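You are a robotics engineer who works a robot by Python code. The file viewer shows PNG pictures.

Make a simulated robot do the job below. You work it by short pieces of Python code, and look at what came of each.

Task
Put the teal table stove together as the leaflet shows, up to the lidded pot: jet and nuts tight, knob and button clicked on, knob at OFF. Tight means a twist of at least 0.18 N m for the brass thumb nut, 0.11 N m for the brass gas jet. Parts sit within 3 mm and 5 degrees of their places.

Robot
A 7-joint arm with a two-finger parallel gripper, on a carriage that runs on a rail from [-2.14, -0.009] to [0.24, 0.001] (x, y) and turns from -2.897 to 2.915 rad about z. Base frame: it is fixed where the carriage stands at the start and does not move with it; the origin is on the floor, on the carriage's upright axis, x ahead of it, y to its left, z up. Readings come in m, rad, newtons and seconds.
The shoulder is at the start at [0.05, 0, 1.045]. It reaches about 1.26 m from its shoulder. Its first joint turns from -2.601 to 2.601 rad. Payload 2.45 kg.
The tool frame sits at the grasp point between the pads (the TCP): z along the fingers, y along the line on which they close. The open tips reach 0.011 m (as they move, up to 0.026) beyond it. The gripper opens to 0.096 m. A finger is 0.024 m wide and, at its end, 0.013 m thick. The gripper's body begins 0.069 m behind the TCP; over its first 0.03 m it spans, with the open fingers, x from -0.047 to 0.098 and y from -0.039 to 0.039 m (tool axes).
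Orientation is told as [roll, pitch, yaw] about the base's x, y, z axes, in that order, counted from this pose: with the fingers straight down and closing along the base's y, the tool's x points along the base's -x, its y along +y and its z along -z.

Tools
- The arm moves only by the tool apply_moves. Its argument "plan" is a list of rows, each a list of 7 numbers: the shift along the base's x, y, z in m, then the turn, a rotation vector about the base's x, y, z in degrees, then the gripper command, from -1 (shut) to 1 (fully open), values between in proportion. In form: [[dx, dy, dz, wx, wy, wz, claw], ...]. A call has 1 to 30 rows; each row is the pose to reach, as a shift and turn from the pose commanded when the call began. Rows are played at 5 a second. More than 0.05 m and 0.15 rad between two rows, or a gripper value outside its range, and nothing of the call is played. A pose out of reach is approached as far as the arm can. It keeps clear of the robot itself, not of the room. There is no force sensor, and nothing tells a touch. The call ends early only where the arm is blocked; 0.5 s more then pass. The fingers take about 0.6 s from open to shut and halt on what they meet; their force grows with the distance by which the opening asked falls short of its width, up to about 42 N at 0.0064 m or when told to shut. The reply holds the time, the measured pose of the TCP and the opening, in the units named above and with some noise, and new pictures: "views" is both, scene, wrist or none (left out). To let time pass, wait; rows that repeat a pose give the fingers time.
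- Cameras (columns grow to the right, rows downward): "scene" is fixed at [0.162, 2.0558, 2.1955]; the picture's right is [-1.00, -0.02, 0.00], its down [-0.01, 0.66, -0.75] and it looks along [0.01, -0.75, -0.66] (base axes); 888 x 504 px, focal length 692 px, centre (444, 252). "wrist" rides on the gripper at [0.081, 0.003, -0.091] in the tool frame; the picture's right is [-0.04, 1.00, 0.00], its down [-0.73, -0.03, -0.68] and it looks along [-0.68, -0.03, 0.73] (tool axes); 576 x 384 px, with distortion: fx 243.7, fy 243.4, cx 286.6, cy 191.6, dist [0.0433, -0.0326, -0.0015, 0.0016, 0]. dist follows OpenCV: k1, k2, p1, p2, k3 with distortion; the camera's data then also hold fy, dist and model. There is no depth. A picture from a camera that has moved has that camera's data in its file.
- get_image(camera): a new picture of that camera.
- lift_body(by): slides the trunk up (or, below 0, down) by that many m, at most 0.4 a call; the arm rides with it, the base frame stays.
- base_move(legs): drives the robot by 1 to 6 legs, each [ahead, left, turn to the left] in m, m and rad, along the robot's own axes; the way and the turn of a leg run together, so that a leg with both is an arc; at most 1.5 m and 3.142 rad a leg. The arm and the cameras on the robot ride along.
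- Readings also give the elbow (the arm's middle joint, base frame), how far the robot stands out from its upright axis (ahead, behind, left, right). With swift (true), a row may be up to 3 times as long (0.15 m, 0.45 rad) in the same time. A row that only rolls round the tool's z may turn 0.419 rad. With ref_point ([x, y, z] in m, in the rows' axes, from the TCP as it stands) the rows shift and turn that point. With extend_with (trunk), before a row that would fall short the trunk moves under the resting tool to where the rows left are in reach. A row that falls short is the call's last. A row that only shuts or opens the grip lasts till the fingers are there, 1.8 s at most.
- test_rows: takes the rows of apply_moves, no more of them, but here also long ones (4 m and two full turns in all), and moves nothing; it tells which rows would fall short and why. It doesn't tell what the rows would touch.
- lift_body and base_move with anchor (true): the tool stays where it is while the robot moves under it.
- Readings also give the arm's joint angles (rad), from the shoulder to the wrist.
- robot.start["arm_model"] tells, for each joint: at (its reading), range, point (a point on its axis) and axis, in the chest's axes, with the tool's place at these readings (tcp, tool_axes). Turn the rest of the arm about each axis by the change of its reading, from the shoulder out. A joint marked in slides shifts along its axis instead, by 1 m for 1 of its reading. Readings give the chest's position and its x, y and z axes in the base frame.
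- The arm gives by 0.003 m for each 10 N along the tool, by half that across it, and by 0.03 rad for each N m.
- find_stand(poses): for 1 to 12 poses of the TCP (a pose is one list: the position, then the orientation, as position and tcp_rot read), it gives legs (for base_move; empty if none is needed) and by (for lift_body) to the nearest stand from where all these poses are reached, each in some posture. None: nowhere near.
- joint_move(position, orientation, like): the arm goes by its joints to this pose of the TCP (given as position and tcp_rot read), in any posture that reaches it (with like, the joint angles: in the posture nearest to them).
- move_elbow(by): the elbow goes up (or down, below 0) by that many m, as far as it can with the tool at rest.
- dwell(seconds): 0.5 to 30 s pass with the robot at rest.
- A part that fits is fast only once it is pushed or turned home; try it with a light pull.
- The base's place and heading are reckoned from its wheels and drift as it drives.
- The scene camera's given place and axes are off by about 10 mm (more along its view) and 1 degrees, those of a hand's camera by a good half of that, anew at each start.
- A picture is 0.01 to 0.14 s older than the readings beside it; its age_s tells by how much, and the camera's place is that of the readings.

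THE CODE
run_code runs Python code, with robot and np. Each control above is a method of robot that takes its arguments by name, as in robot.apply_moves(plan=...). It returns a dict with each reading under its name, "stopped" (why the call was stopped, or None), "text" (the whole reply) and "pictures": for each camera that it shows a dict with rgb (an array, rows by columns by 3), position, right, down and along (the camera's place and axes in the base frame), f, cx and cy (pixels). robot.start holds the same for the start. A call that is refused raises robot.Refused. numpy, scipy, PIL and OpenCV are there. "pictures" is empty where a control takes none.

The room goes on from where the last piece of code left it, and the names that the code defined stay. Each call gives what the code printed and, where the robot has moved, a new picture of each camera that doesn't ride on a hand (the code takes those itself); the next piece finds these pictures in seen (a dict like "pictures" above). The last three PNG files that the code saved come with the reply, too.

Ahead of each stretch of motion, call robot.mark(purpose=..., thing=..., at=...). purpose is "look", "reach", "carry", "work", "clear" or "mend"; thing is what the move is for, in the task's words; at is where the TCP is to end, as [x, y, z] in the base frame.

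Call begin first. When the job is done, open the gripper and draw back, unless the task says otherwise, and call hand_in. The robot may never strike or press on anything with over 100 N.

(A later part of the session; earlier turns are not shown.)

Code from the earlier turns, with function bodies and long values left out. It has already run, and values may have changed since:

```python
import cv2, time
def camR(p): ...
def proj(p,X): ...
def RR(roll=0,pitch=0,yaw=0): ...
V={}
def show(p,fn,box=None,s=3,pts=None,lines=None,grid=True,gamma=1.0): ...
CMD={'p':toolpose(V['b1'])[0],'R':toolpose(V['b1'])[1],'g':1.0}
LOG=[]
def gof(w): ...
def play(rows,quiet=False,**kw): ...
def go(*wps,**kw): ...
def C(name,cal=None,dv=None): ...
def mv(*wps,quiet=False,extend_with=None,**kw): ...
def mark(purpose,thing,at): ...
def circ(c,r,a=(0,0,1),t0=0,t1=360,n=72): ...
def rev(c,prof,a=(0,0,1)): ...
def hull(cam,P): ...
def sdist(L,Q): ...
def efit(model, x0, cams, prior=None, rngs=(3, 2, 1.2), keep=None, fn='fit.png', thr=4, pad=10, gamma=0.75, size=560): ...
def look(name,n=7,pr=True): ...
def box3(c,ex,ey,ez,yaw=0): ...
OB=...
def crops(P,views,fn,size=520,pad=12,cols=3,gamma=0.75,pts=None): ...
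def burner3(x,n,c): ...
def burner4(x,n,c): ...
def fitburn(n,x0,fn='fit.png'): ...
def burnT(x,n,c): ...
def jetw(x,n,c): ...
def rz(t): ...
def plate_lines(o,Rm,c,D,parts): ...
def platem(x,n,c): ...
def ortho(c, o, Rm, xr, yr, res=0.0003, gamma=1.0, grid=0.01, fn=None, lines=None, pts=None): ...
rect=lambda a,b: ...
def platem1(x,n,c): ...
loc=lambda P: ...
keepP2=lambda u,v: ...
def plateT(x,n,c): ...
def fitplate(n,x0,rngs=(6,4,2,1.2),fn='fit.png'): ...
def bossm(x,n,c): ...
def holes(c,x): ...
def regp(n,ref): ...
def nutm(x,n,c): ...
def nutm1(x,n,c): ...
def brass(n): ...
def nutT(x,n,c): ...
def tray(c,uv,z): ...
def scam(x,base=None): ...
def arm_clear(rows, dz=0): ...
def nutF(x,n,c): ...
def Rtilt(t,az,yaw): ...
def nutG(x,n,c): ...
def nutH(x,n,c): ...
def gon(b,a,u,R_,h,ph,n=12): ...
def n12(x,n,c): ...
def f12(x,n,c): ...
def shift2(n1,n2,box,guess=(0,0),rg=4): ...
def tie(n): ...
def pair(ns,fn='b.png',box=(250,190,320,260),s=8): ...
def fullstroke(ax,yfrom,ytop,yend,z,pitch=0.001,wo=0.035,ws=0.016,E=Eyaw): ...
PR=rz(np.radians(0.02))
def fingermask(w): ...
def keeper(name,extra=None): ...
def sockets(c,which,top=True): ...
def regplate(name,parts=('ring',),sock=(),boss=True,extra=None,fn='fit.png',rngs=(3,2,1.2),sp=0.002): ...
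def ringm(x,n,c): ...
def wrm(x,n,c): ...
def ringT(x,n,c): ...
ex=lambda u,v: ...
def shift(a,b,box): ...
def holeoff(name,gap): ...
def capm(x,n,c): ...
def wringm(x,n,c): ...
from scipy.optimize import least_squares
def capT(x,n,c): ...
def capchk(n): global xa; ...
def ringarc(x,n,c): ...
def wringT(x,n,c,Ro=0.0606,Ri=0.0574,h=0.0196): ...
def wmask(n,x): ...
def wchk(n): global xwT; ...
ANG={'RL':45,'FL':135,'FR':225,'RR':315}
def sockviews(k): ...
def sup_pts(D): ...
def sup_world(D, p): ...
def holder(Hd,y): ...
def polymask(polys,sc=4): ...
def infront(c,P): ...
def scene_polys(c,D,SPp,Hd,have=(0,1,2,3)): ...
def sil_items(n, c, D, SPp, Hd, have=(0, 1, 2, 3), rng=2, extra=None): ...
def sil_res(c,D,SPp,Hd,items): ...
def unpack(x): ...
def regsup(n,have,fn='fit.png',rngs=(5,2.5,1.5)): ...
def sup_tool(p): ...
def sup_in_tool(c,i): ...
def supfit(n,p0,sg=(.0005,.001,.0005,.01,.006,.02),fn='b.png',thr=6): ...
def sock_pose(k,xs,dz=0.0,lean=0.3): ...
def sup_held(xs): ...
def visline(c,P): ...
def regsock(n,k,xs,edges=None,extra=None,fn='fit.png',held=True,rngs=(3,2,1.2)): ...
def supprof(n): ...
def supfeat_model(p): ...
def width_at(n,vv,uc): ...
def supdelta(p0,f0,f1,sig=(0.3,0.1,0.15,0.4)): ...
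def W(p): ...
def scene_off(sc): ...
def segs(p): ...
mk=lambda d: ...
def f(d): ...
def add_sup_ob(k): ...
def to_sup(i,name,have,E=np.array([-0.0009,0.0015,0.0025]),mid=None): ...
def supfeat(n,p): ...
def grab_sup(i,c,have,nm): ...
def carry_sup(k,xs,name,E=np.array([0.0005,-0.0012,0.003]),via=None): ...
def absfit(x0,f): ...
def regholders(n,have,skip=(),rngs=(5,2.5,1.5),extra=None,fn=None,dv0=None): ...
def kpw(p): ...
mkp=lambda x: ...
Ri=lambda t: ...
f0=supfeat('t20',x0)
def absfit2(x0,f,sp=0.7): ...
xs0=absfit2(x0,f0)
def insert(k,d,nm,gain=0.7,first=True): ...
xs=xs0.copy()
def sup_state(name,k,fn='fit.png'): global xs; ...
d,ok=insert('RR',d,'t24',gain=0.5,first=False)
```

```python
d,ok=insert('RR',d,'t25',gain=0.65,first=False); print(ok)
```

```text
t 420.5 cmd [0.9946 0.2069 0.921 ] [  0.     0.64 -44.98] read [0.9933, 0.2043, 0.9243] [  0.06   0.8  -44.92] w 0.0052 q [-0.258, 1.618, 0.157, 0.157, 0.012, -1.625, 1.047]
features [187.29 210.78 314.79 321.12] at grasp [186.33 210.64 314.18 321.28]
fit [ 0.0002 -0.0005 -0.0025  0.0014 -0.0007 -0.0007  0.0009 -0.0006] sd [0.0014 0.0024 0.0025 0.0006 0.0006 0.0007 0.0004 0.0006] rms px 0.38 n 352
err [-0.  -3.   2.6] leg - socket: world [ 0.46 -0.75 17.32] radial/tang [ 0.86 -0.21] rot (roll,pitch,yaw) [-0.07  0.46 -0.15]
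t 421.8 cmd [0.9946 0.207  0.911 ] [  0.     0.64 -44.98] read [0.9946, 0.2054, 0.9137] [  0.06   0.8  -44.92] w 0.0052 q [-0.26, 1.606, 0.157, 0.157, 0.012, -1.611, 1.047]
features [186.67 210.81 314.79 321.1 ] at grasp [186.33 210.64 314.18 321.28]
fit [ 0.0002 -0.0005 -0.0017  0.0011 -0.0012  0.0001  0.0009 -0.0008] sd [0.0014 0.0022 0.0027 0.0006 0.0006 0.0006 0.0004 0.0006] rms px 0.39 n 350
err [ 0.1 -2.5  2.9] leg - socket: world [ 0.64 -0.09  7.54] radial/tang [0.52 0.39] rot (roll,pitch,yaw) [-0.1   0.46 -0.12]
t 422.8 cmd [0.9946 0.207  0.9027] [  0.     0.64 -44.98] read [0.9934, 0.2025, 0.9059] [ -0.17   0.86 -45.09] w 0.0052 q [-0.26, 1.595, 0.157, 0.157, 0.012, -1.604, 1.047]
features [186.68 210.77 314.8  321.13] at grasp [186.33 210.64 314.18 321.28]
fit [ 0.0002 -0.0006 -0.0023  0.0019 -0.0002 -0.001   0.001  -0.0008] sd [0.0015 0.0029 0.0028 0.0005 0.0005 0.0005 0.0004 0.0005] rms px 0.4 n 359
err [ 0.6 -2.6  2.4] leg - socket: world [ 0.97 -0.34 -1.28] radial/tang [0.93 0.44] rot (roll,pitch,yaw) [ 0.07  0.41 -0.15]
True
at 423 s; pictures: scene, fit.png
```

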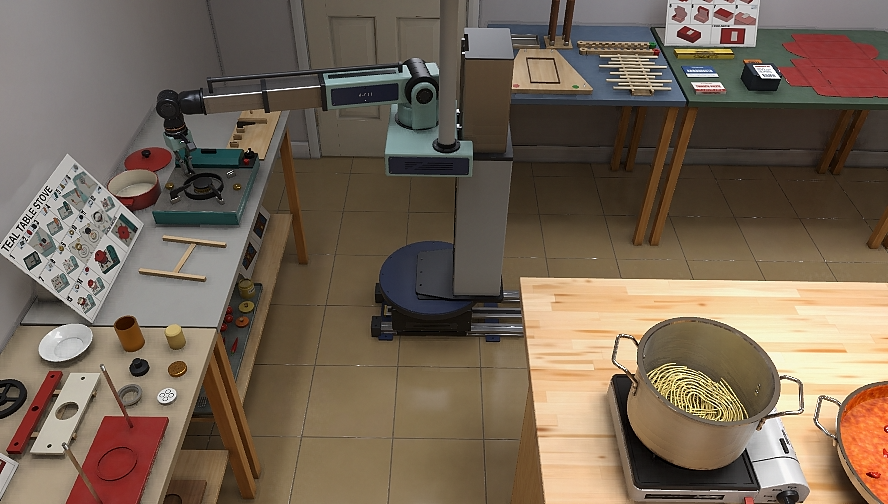

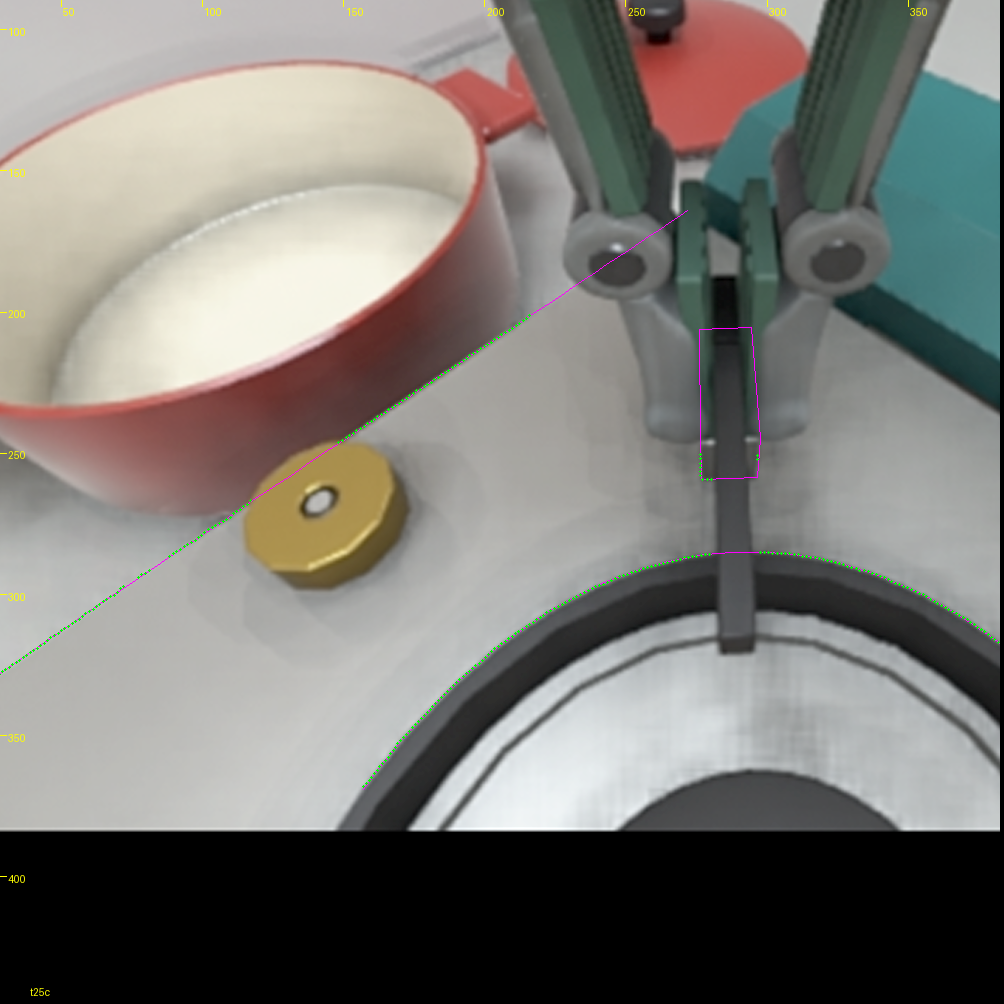

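```python
mark('clear','pot support',CMD['p']+[0,0,0.05])
go(dict(g=gof(0.022))); look('t26',n=4,pr=False); add_sup_ob('RR')
_rs=regsup
def regsup(n,have,fn='fit.png',rngs=(5,2.5,1.5)): return regholders(n,have,rngs=rngs,dv0=np.array([0,0,0,-0.0013,0.0024,0]),fn=fn)
c=to_sup(3,'t27',(3,),E=np.array([0.0055,0.0003,0.003]),mid=[dict(p=[0.96,0.05,0.962],R=RR(0,0,-25),r=0.06)])
show(V['t26'],'a.png',(200,150,380,350),4,gamma=0.8)
```

```text
t 423.7 cmd [0.9946 0.207  0.9027] [  0.     0.64 -44.98] read [0.9936, 0.2029, 0.9059] [ -0.17   0.86 -45.09] w 0.0218 q [-0.26, 1.595, 0.157, 0.157, 0.012, -1.604, 1.047]
clearance mm (row of 14): {'sockRR': (14.5, 0), 'SRR1': (16.6, 0), 'SRR2': (5.0, 0), 'SRR3': (3.5, 0), 'SRR4': (3.2, 0), 'sup4': (13.2, 13)}
13 rows; min [-0.26  1.57  0.11  0.11  0.   -1.67 -0.23] max [ 0.23  1.67  0.16  0.16  0.01 -1.57  1.05] end [ 0.23  1.57  0.11  0.11  0.   -1.57 -0.23] OK max step [0.06 0.04 0.01 0.01 0.   0.04 0.15]
t 426.9 cmd [ 0.9082 -0.1508  0.887 ] [0. 0. 0.] read [0.9084, -0.155, 0.8896] [0.   0.   0.11] w 0.0218 q [0.236, 1.573, 0.11, 0.11, 0.0, -1.574, -0.236]
reg dv [ 0.  -0.   2.3 -1.5  2.8  0.7] rms 0.54 tp [ 0.907  -0.1516  0.89  ] [-0.01  0.02  0.23] err [-1.2 -0.9  3. ]
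at 427 s; pictures: scene, fit.png, a.png
```

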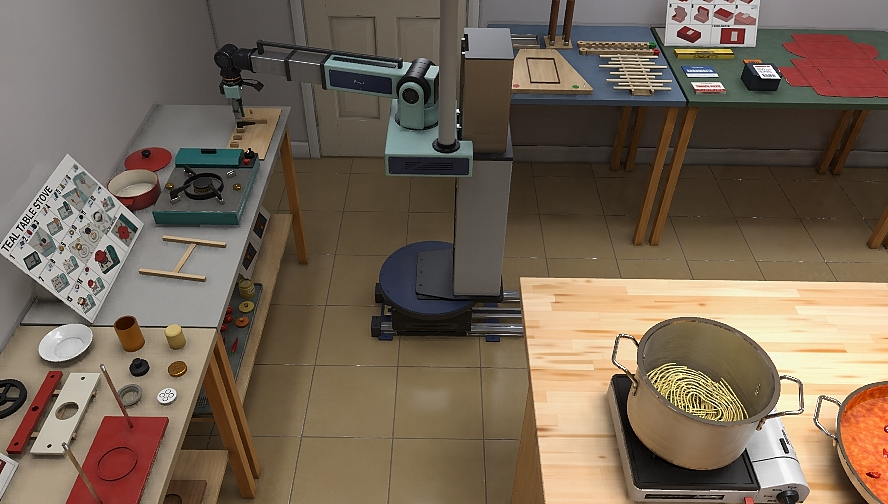

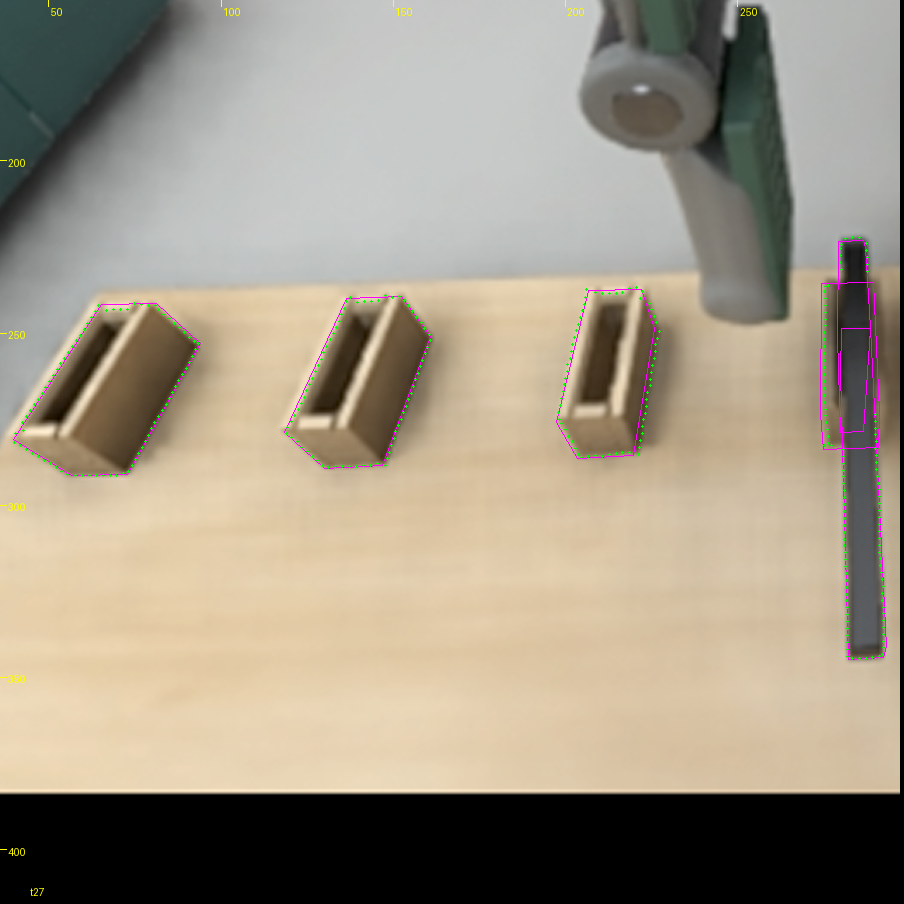

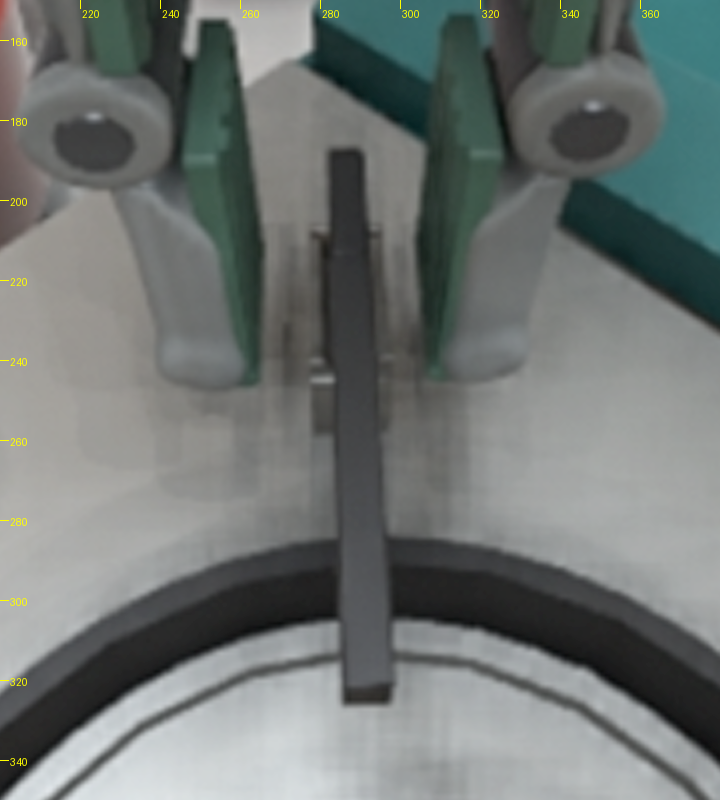

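```python
c=dict(c); c['tp']=c['tp']+[0,0,0.0012]
xs0,f0=grab_sup(3,c,(3,),'t28')
if f0 is not None:
    xs0=absfit(xs0,f0); OB.pop('sup4',None)
    mark('carry','pot support',sock_pose('FR',xs0)[0])
    mv(dict(p=CMD['p']+[0,0,0.03]),vmax=0.01)
    look('t29',pr=False); ff=supfeat('t29',xs0); print(ff.round(2)); xs=supdelta(xs0,f0,ff,sig=(0.2,0.3,0.15,0.4))
    pair(['t28a','t28b','t29'],'a.png',box=(255,170,320,345),s=6)
```

```text
d [ 0.      0.0011 -0.0347]
t 427.9 cmd [ 0.9082 -0.15    0.8533] [0. 0. 0.] read [0.9069, -0.1536, 0.8551] [0.   0.   0.11] w 0.0218 q [0.232, 1.524, 0.108, 0.108, 0.0, -1.524, -0.232]
reg dv [0.1 0.  2.5 0.2 2.7 0.4] rms 0.58 tp [ 0.9059 -0.1492  0.8557] [-0.02 -0.    0.28] err [-2.4  0.9  2.4]
in tool [-8.1 -0.8 49.5] [-1.3 -1.5 -0.5]
t 428.7 cmd [ 0.9082 -0.15    0.8533] [0. 0. 0.] read [0.9069, -0.1538, 0.855] [0.   0.   0.11] w 0.0052 q [0.232, 1.524, 0.108, 0.108, 0.0, -1.524, -0.232]
model [186.21 210.7  313.68 319.27] seen [184.69 206.64 312.02 318.19]
by features [-8.45 47.82] -1.45 res [-5.   5.5 -1.5  0.6  1.7 -0.2 -0.9]
t 429.9 cmd [ 0.9082 -0.15    0.8833] [0. 0. 0.] read [0.9063, -0.1533, 0.8875] [0.   0.   0.11] w 0.0052 q [0.234, 1.571, 0.108, 0.108, 0.0, -1.571, -0.234]
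[184.68 206.54 312.01 318.17]
dx,dz mm [ 0.13 -0.09] dpitch 0.1 sd [0.72 0.42] 0.57 res [-0.1  0.1 -0.1  0.1]
grip-centre point moved mm [ 0.07 -0.   -0.09]
at 430 s; pictures: scene, fit.png, a.png
```

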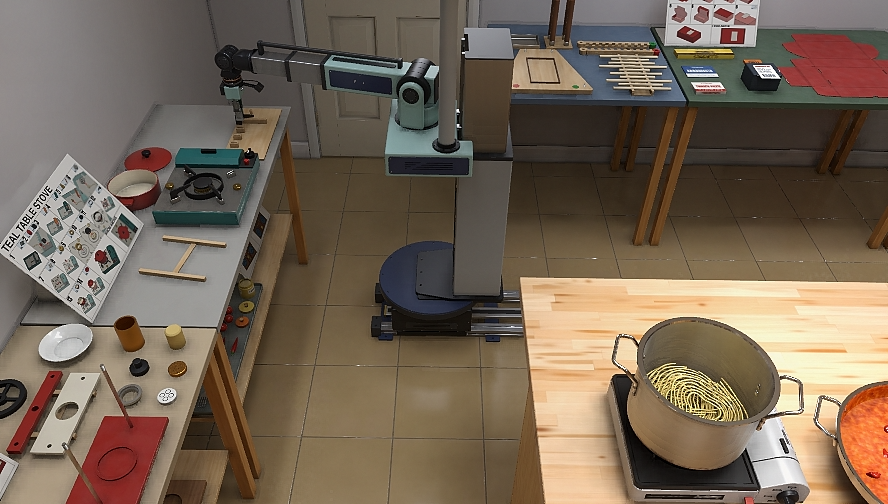

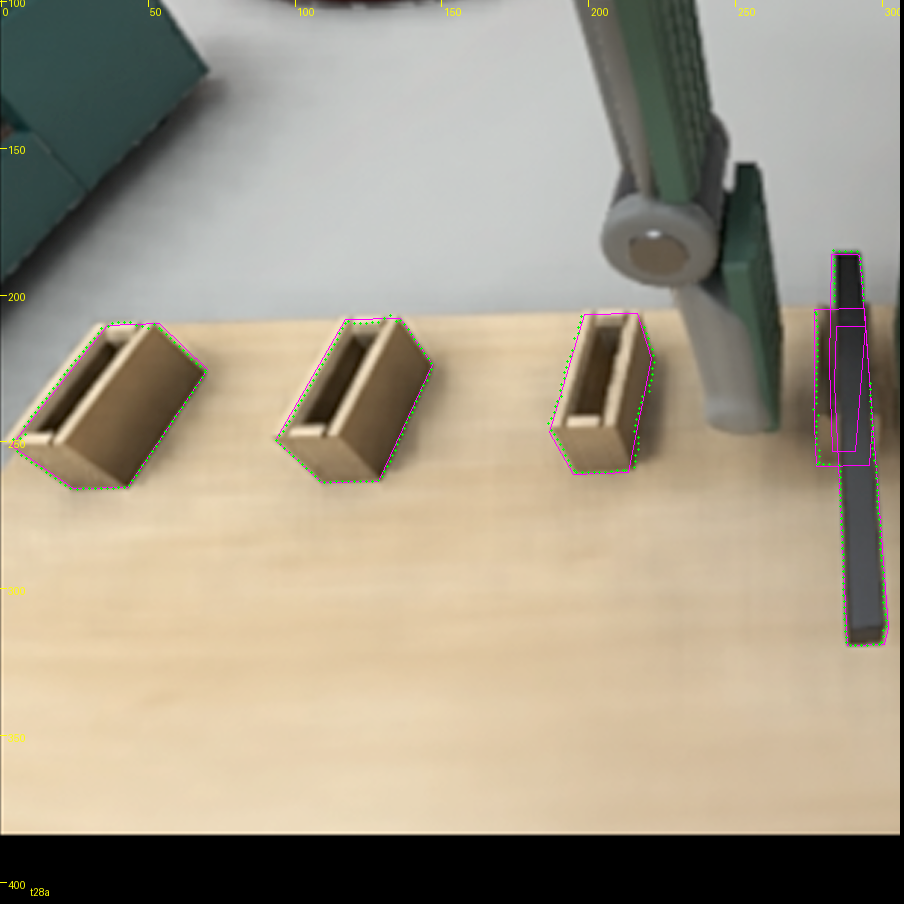

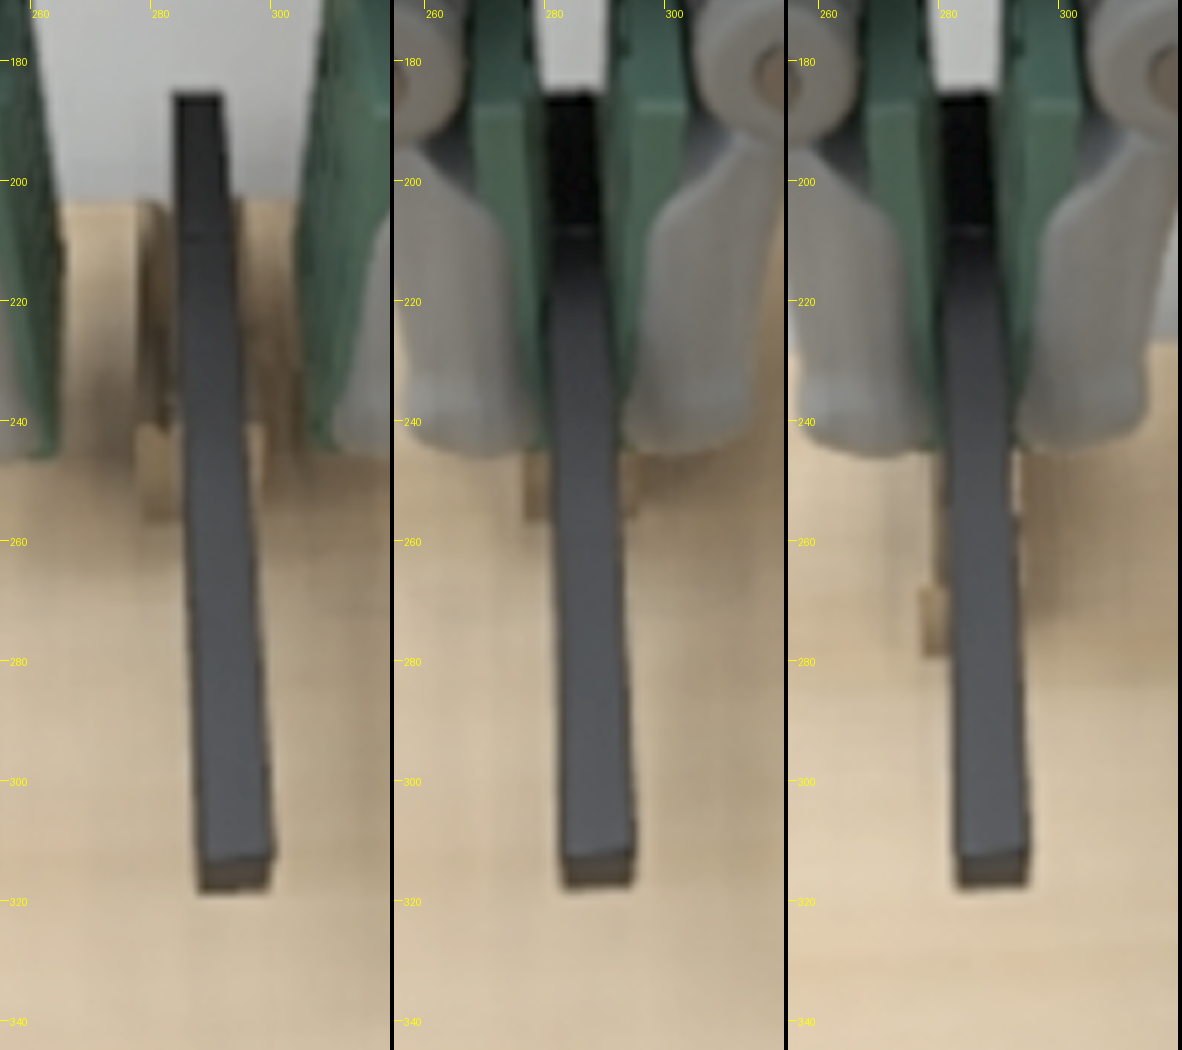

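```python
f0[1]=208.8; xs0=absfit(xs0,f0); xs=xs0.copy()
def sup_state(name,k,fn='fit.png'):
    ff=supfeat(name,xs); print('features',ff.round(2),'at grasp',f0.round(2),'w',LOG[-1][1]['grip_width'])
    return regsock(name,k,xs,fn=fn,edges=('front',) if k=='FR' else None)
carry_sup('FR',xs,'t30',E=np.array([-0.0005,-0.0012,0.003]))
d=sup_state('t30','FR')
pair(['t29','t30'],'a.png',box=(255,170,320,345),s=6)
show(V['t30'],'b.png',None,2)
```

```text
by features [-9.06 49.09] -1.71 res [-0.1  0.  -0.5  0.7 -0.1 -0.3  0.6]
clearance mm (row of 21): {'held:hold4': (19.3, 0), 'held:sockFR': (6.7, 20)}
20 rows; min [-0.32  1.59  0.09  0.09  0.   -1.7  -0.16] max [ 0.22  1.7   0.11  0.11  0.01 -1.59  2.67] end [-0.32  1.63  0.09  0.09  0.01 -1.61  2.67] OK max step [0.04 0.06 0.   0.   0.   0.06 0.17]
t 434.4 cmd [0.8639 0.206  0.9266] [   0.      1.21 -134.98] read [0.8626, 0.2041, 0.9287] [  -0.11    1.49 -135.05] w 0.0052 q [-0.309, 1.637, 0.093, 0.093, 0.016, -1.616, 2.667]
features [185.09 213.92 311.8  318.2 ] at grasp [184.69 208.8  312.02 318.19] w 0.0052
fit [-0.0006  0.     -0.0003  0.0003 -0.0016 -0.0001  0.0002 -0.0009] sd [0.0021 0.0012 0.0014 0.0005 0.0005 0.0006 0.0003 0.0004] rms px 0.3 n 397
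err [-0.2 -3.   2.8] leg - socket: world [ 0.35 -1.54 23.28] radial/tang [0.84 1.33] rot (roll,pitch,yaw) [ 0.2   0.25 -0.18]
at 434 s; pictures: scene, fit.png, a.png, b.png
```

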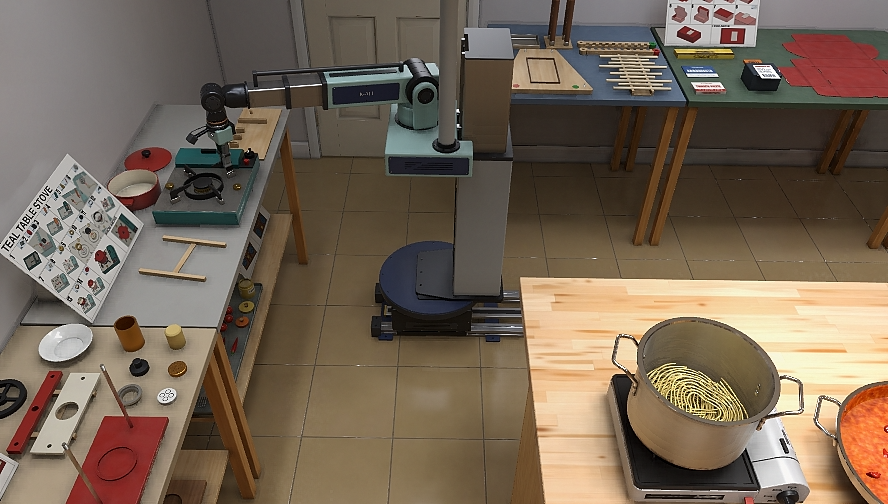

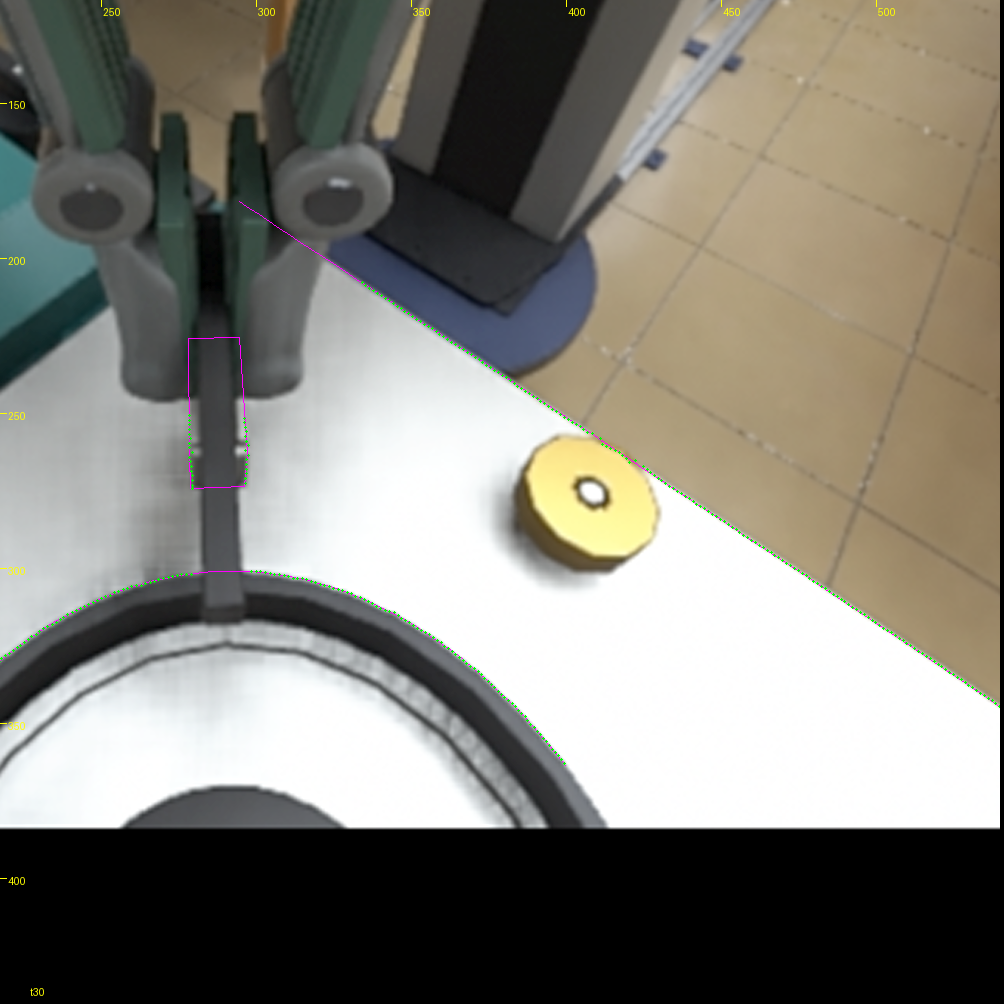

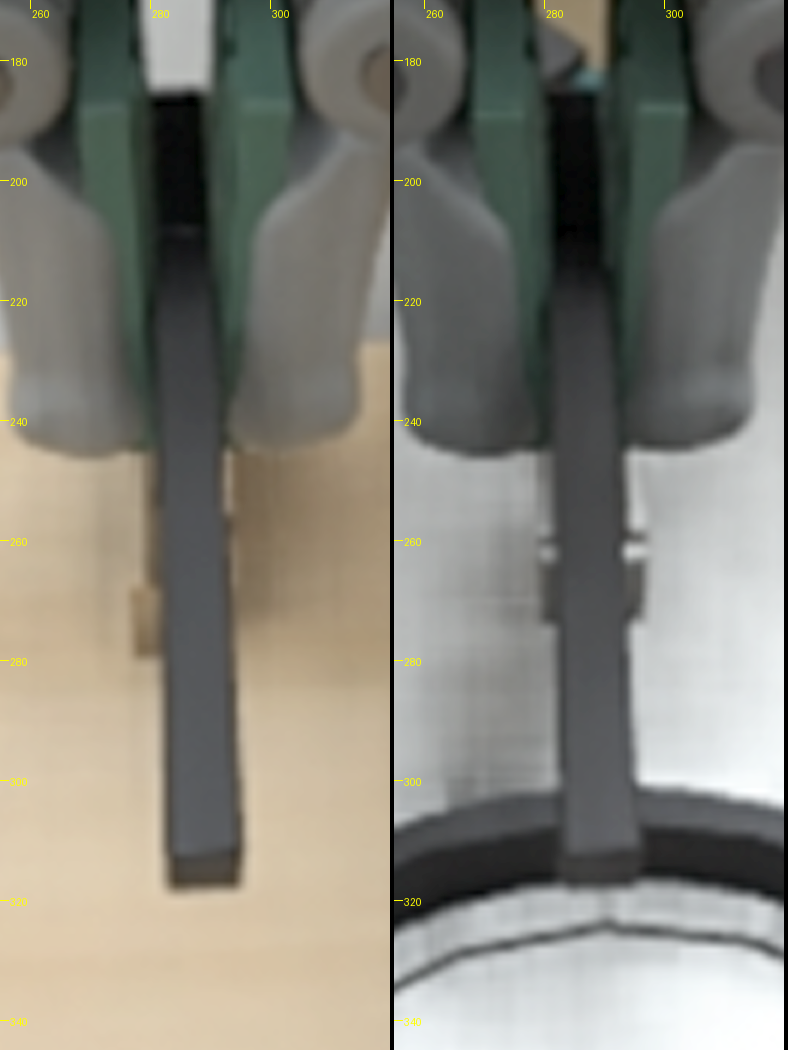

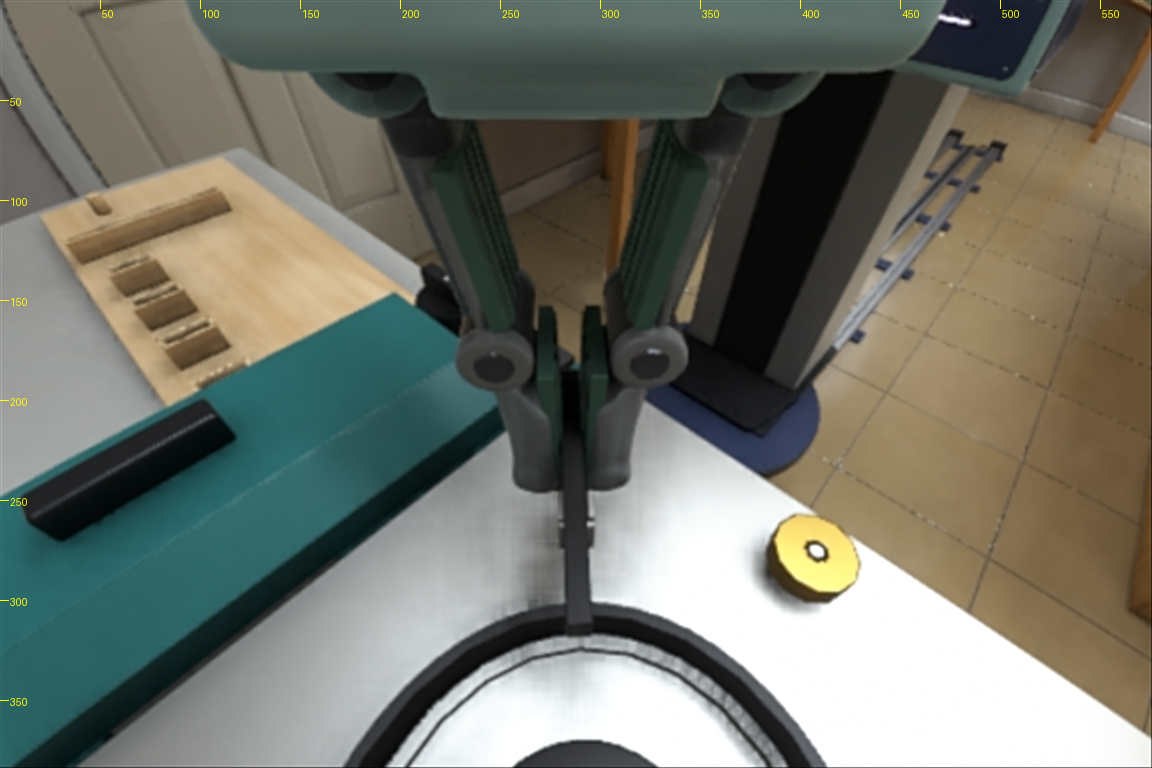

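```python
d,ok=insert('FR',d,'t31',gain=0.6); print(ok)
```

```text
t 435.2 cmd [0.8634 0.2066 0.9223] [   0.      1.21 -134.98] read [0.8619, 0.2037, 0.9267] [   0.17    1.15 -134.82] w 0.0052 q [-0.314, 1.632, 0.093, 0.093, 0.007, -1.613, 2.672]
features [184.95 213.76 322.48 324.94] at grasp [184.69 208.8  312.02 318.19] w 0.0052
fit [-0.0004  0.     -0.0002  0.0002 -0.0014 -0.0007  0.0002 -0.0009] sd [0.0018 0.0012 0.0013 0.0005 0.0007 0.0007 0.0003 0.0005] rms px 0.31 n 383
err [-0.5 -2.7  3.7] leg - socket: world [-0.47 -1.06 19.98] radial/tang [1.08 0.42] rot (roll,pitch,yaw) [-0.14  0.64 -0.17]
t 436.4 cmd [0.8634 0.2069 0.9123] [   0.      1.21 -134.98] read [0.8607, 0.2045, 0.9163] [   0.17    1.15 -134.82] w 0.0052 q [-0.316, 1.614, 0.093, 0.093, 0.007, -1.597, 2.672]
features [184.46 213.9  311.8  318.17] at grasp [184.69 208.8  312.02 318.19] w 0.0052
fit [-0.0002  0.0001 -0.      0.0005 -0.0013  0.      0.0001 -0.0009] sd [0.0013 0.0012 0.0011 0.0004 0.0006 0.0005 0.0002 0.0005] rms px 0.32 n 382
err [-0.5 -2.1  3.1] leg - socket: world [-0.51 -0.19  9.37] radial/tang [ 0.49 -0.22] rot (roll,pitch,yaw) [-0.17  0.62 -0.12]
t 437.3 cmd [0.8634 0.2069 0.9021] [   0.      1.21 -134.98] read [0.8619, 0.2038, 0.9055] [   0.17    1.2  -134.82] w 0.0052 q [-0.314, 1.599, 0.091, 0.091, 0.007, -1.58, 2.672]
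features [184.48 213.84 311.96 318.14] at grasp [184.69 208.8  312.02 318.19] w 0.0052
fit [-0.0001  0.      0.      0.0008 -0.0006 -0.0004  0.     -0.0006] sd [0.0012 0.0012 0.0011 0.0004 0.0007 0.0004 0.0002 0.0006] rms px 0.27 n 380
err [-1.2 -2.5  3. ] leg - socket: world [-1.18 -0.52 -0.97] radial/tang [ 1.2  -0.47] rot (roll,pitch,yaw) [-0.16  0.58 -0.14]
True
at 437 s; pictures: scene, fit.png
```

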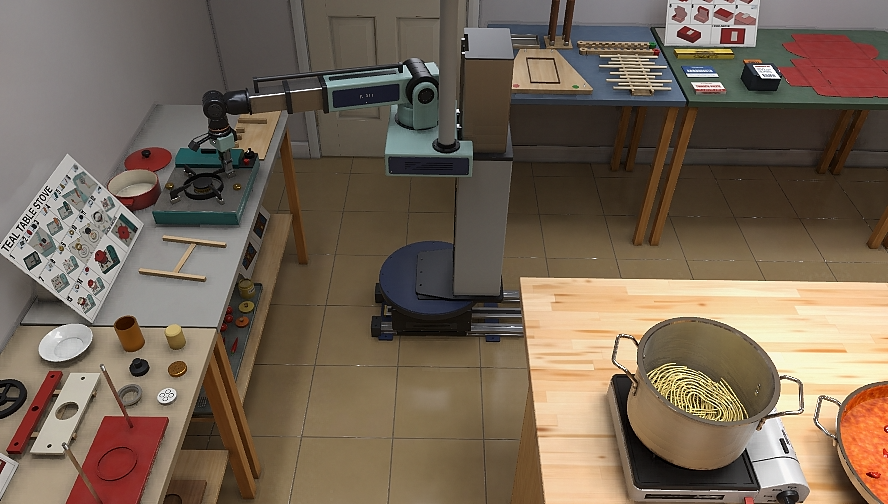

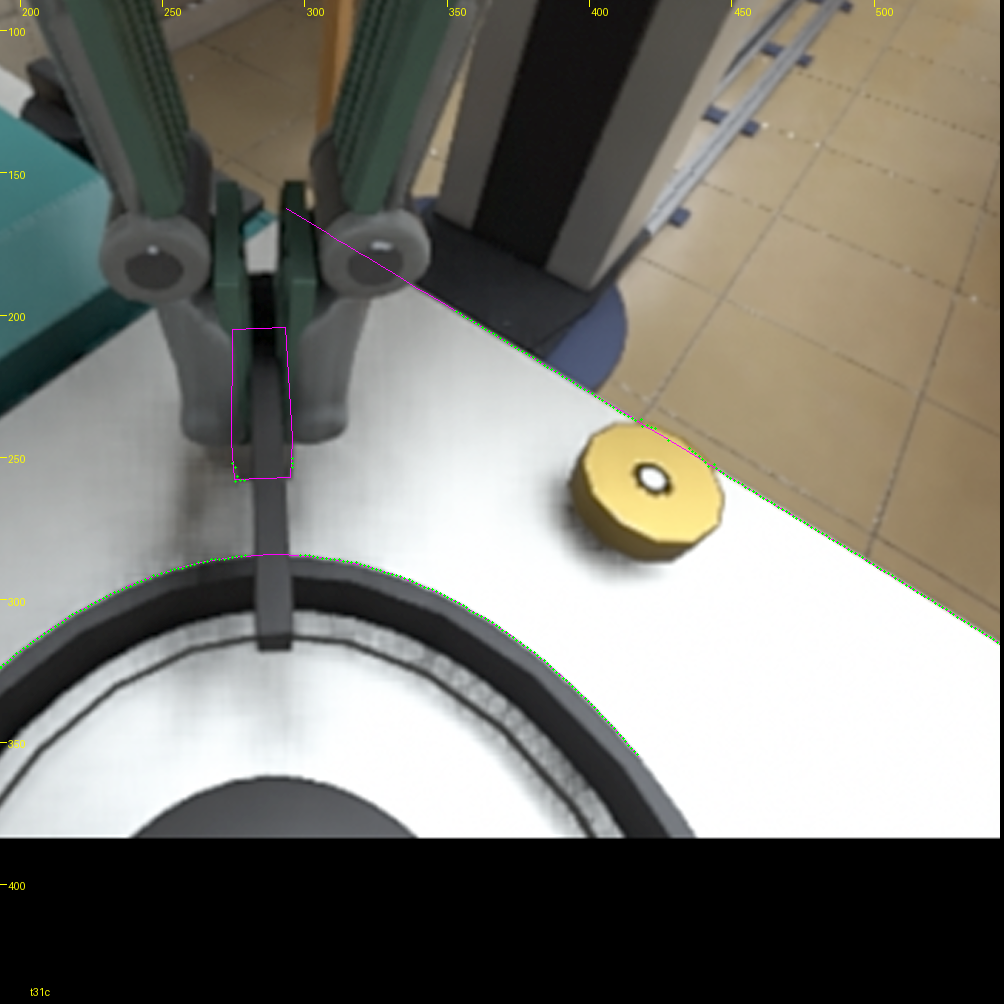

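```python
mark('clear','pot support',CMD['p']+[0,0,0.05])
go(dict(g=gof(0.022))); look('t32',n=4,pr=False); add_sup_ob('FR')
Pp=box3([1.19,0.235,0.7993],[-0.08,0.08],[-0.105,0.105],[0,0.078])
crops(Pp,['t5','t22','t23a','r4','w4','s3','s5','s6','n7','u3','t1','h5','h6','p5'],'a.png',size=530,cols=3,pad=0)
Pl=box3([1.196,0.041,0.7993],[-0.08,0.08],[-0.08,0.08],[0,0.04])
crops(Pl,['w1','w2','w3','t1','r1','c7','j1','j2','k1','v1','c3','c4','st2','t22'],'b.png',size=400,cols=4,pad=0)
```

```text
t 437.9 cmd [0.8634 0.2069 0.9021] [   0.      1.21 -134.98] read [0.8617, 0.2038, 0.9055] [   0.23    1.2  -134.82] w 0.022 q [-0.314, 1.599, 0.091, 0.091, 0.007, -1.58, 2.672]
9 crops
9 crops
at 438 s; pictures: scene, a.png, b.png
```

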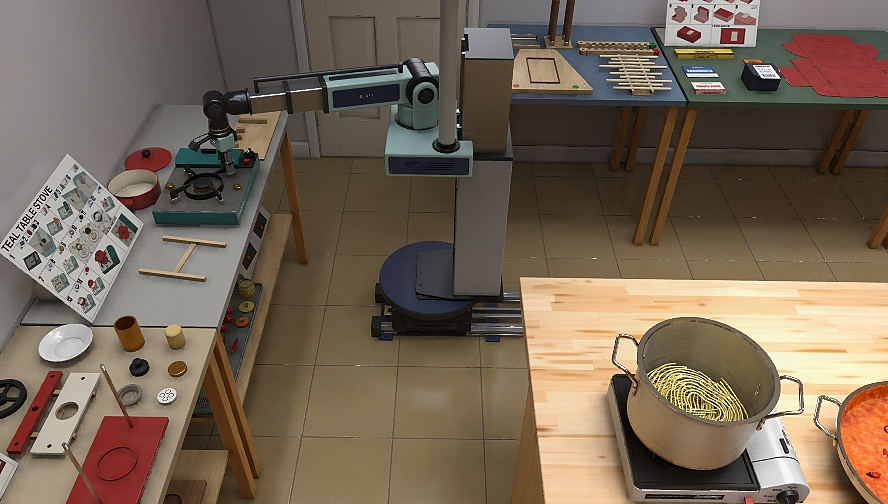

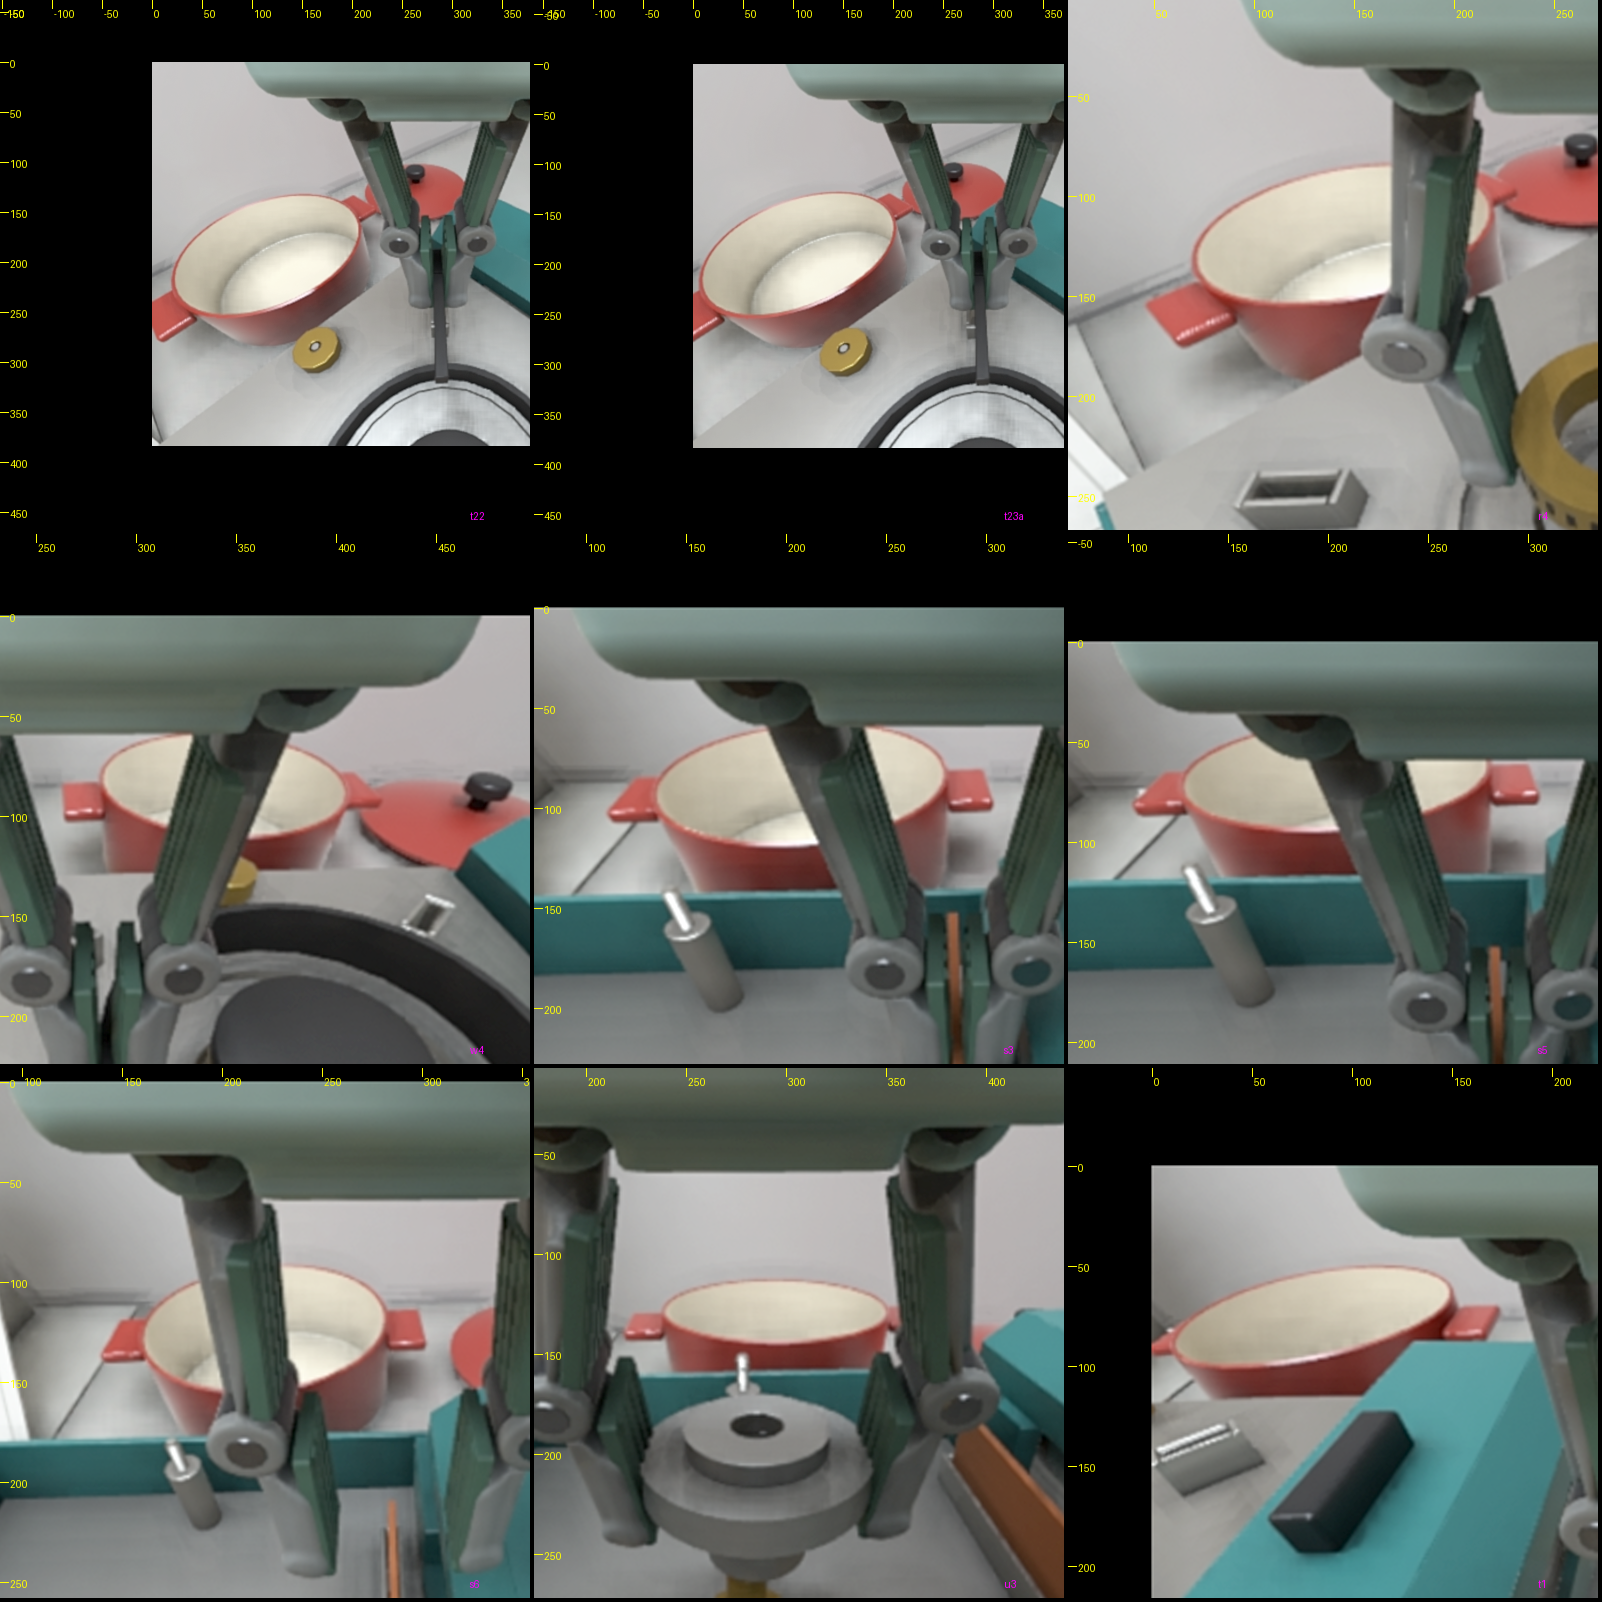

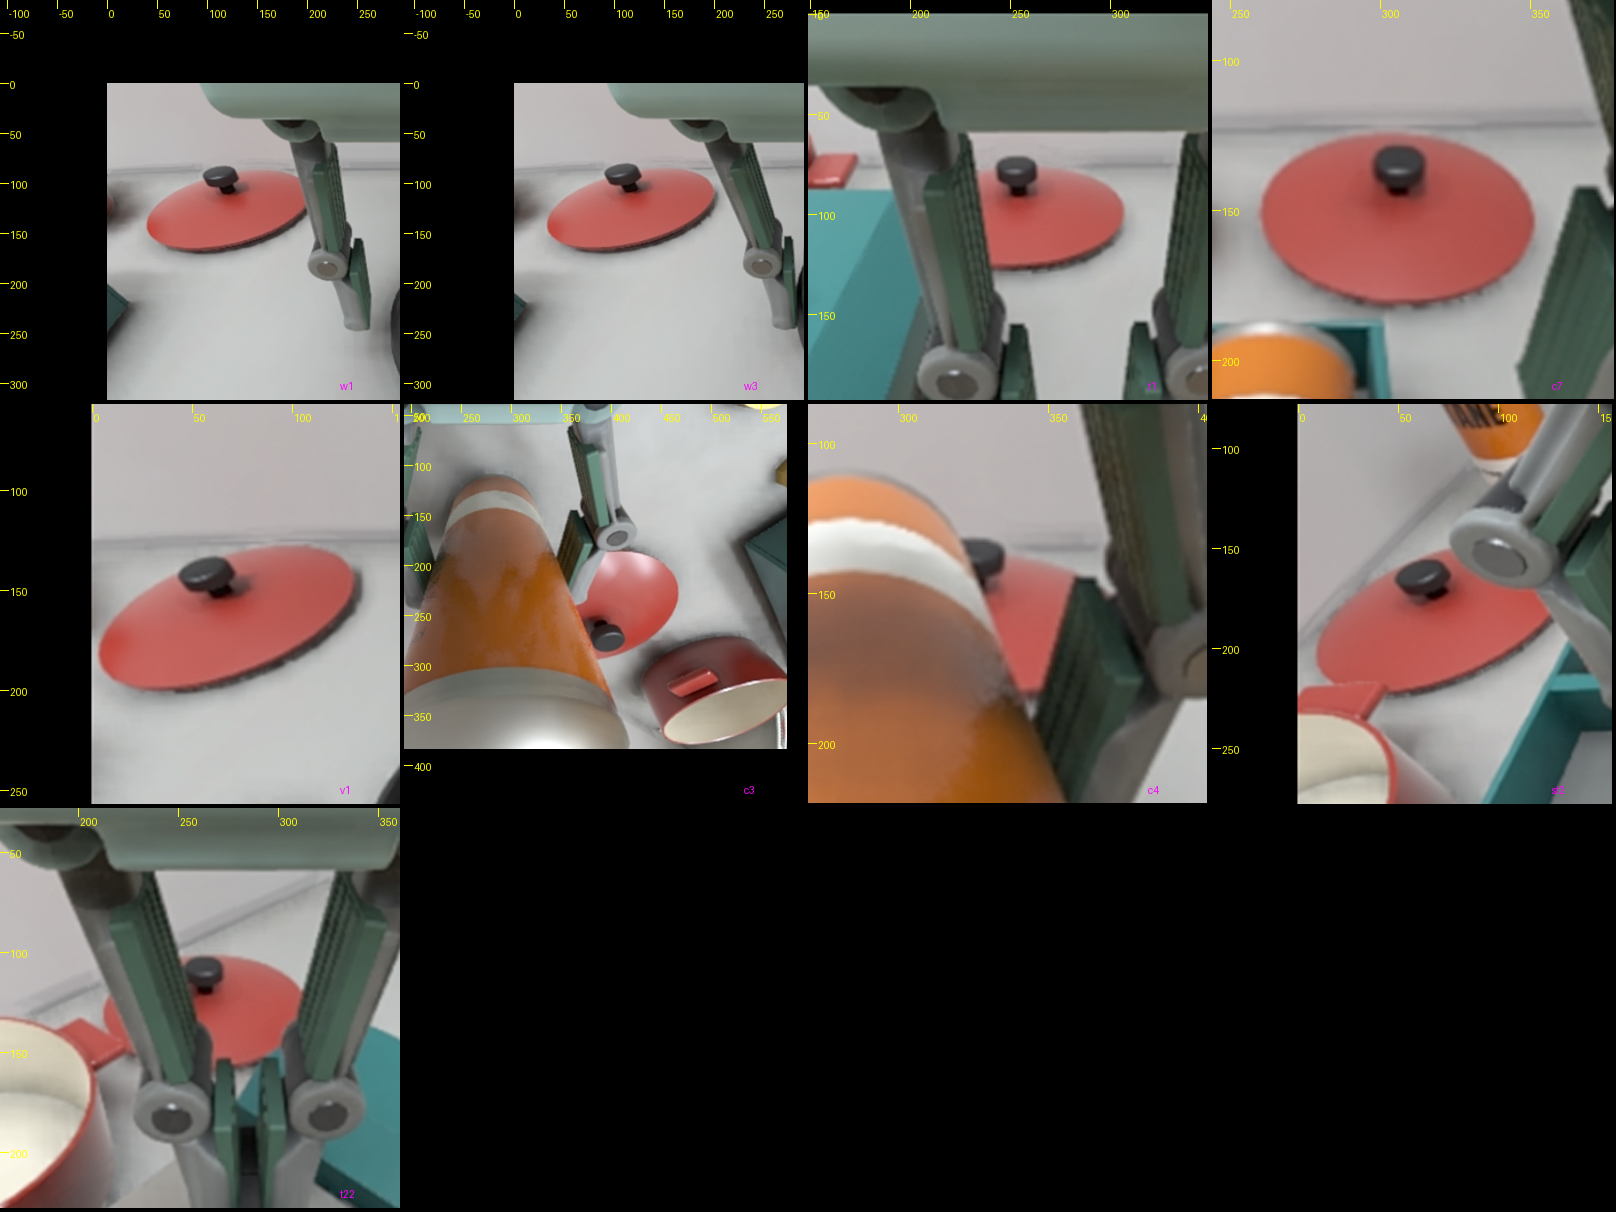

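```python
def cream_edge(n,box,seed):
    im=V[n]['rgb'].astype(int); red=(im[...,0]-im[...,1]>45)
    return red
# rim circle from the red rim pixels' inner boundary, first by hand-picked points
pk={'u3':[(239,130),(349,129),(294,113),(294,143.5)],'t1':[(13,91),(149,63),(110,51),(60,100),(130,85)],'r4':[(72,130),(120,152),(160,85),(218,108)],'t22':[(24,220),(70,252),(160,134),(206,165),(160,226)],'t5':[(408,175),(460,149),(560,294),(450,252)]}
f=lambda x: np.concatenate([sdist(proj(C(n),circ([x[0],x[1],x[2]],x[3])),np.array(U,float)) for n,U in pk.items()])
s=least_squares(f,[1.19,0.235,0.865,0.07],x_scale=0.001); print(s.x,s.fun.round(1))
def potm(x,n,c):
    b=np.array([x[0],x[1],0.7993]); return [proj(c,circ([x[0],x[1],x[2]],x[3])),hull(c,rev(b,[(x[5],0.001),(x[4],x[2]-0.7993)]))]
vs=['t5','t9','t22','t26','r4','u3','t1','s6']
def plate_mask(n):
    c=C(n); P=np.array([[a,b,0.8568] for a in np.linspace(0.8,1.06,14) for b in np.linspace(0.06,0.39,14)]); P=P[((P-c['position'])@camR(c))[:,2]>0.04]
    Xc=(P-c['position'])@camR(c); P=P[(np.abs(Xc[:,0]/Xc[:,2])<1.7)&(np.abs(Xc[:,1]/Xc[:,2])<1.2)]
    M=cv2.dilate(polymask([hull(c,P)],1),np.ones((7,7),np.uint8)); return lambda u,v: not M[int(v),int(u)] and v>62 or (u<190 and v<62 and v>40)
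xp=efit(potm,[*s.x,s.x[3]+0.003,s.x[3]+0.001],{n:C(n) for n in vs},keep={n:keeper(n,plate_mask(n)) for n in vs},thr=8,size=440,rngs=(2,1.5,1))
```

```text
[1.1645 0.2467 0.858  0.0753] [-1.3  0.7 -0.2 -0.  -1.6  1.4  0.4 -1.6 -3.6 -1.   2.6 -1.4 -0.1  0.7  0.4  0.3 -0.   0.8  0.7 -0.5  0.1 -0.3]
fit [1.1668 0.2467 0.8568 0.076  0.0789 0.0767] sd [0.0003 0.0001 0.0002 0.0001 0.0001 0.0002] rms px 0.51 n 2717
at 438 s; pictures: fit.png
```

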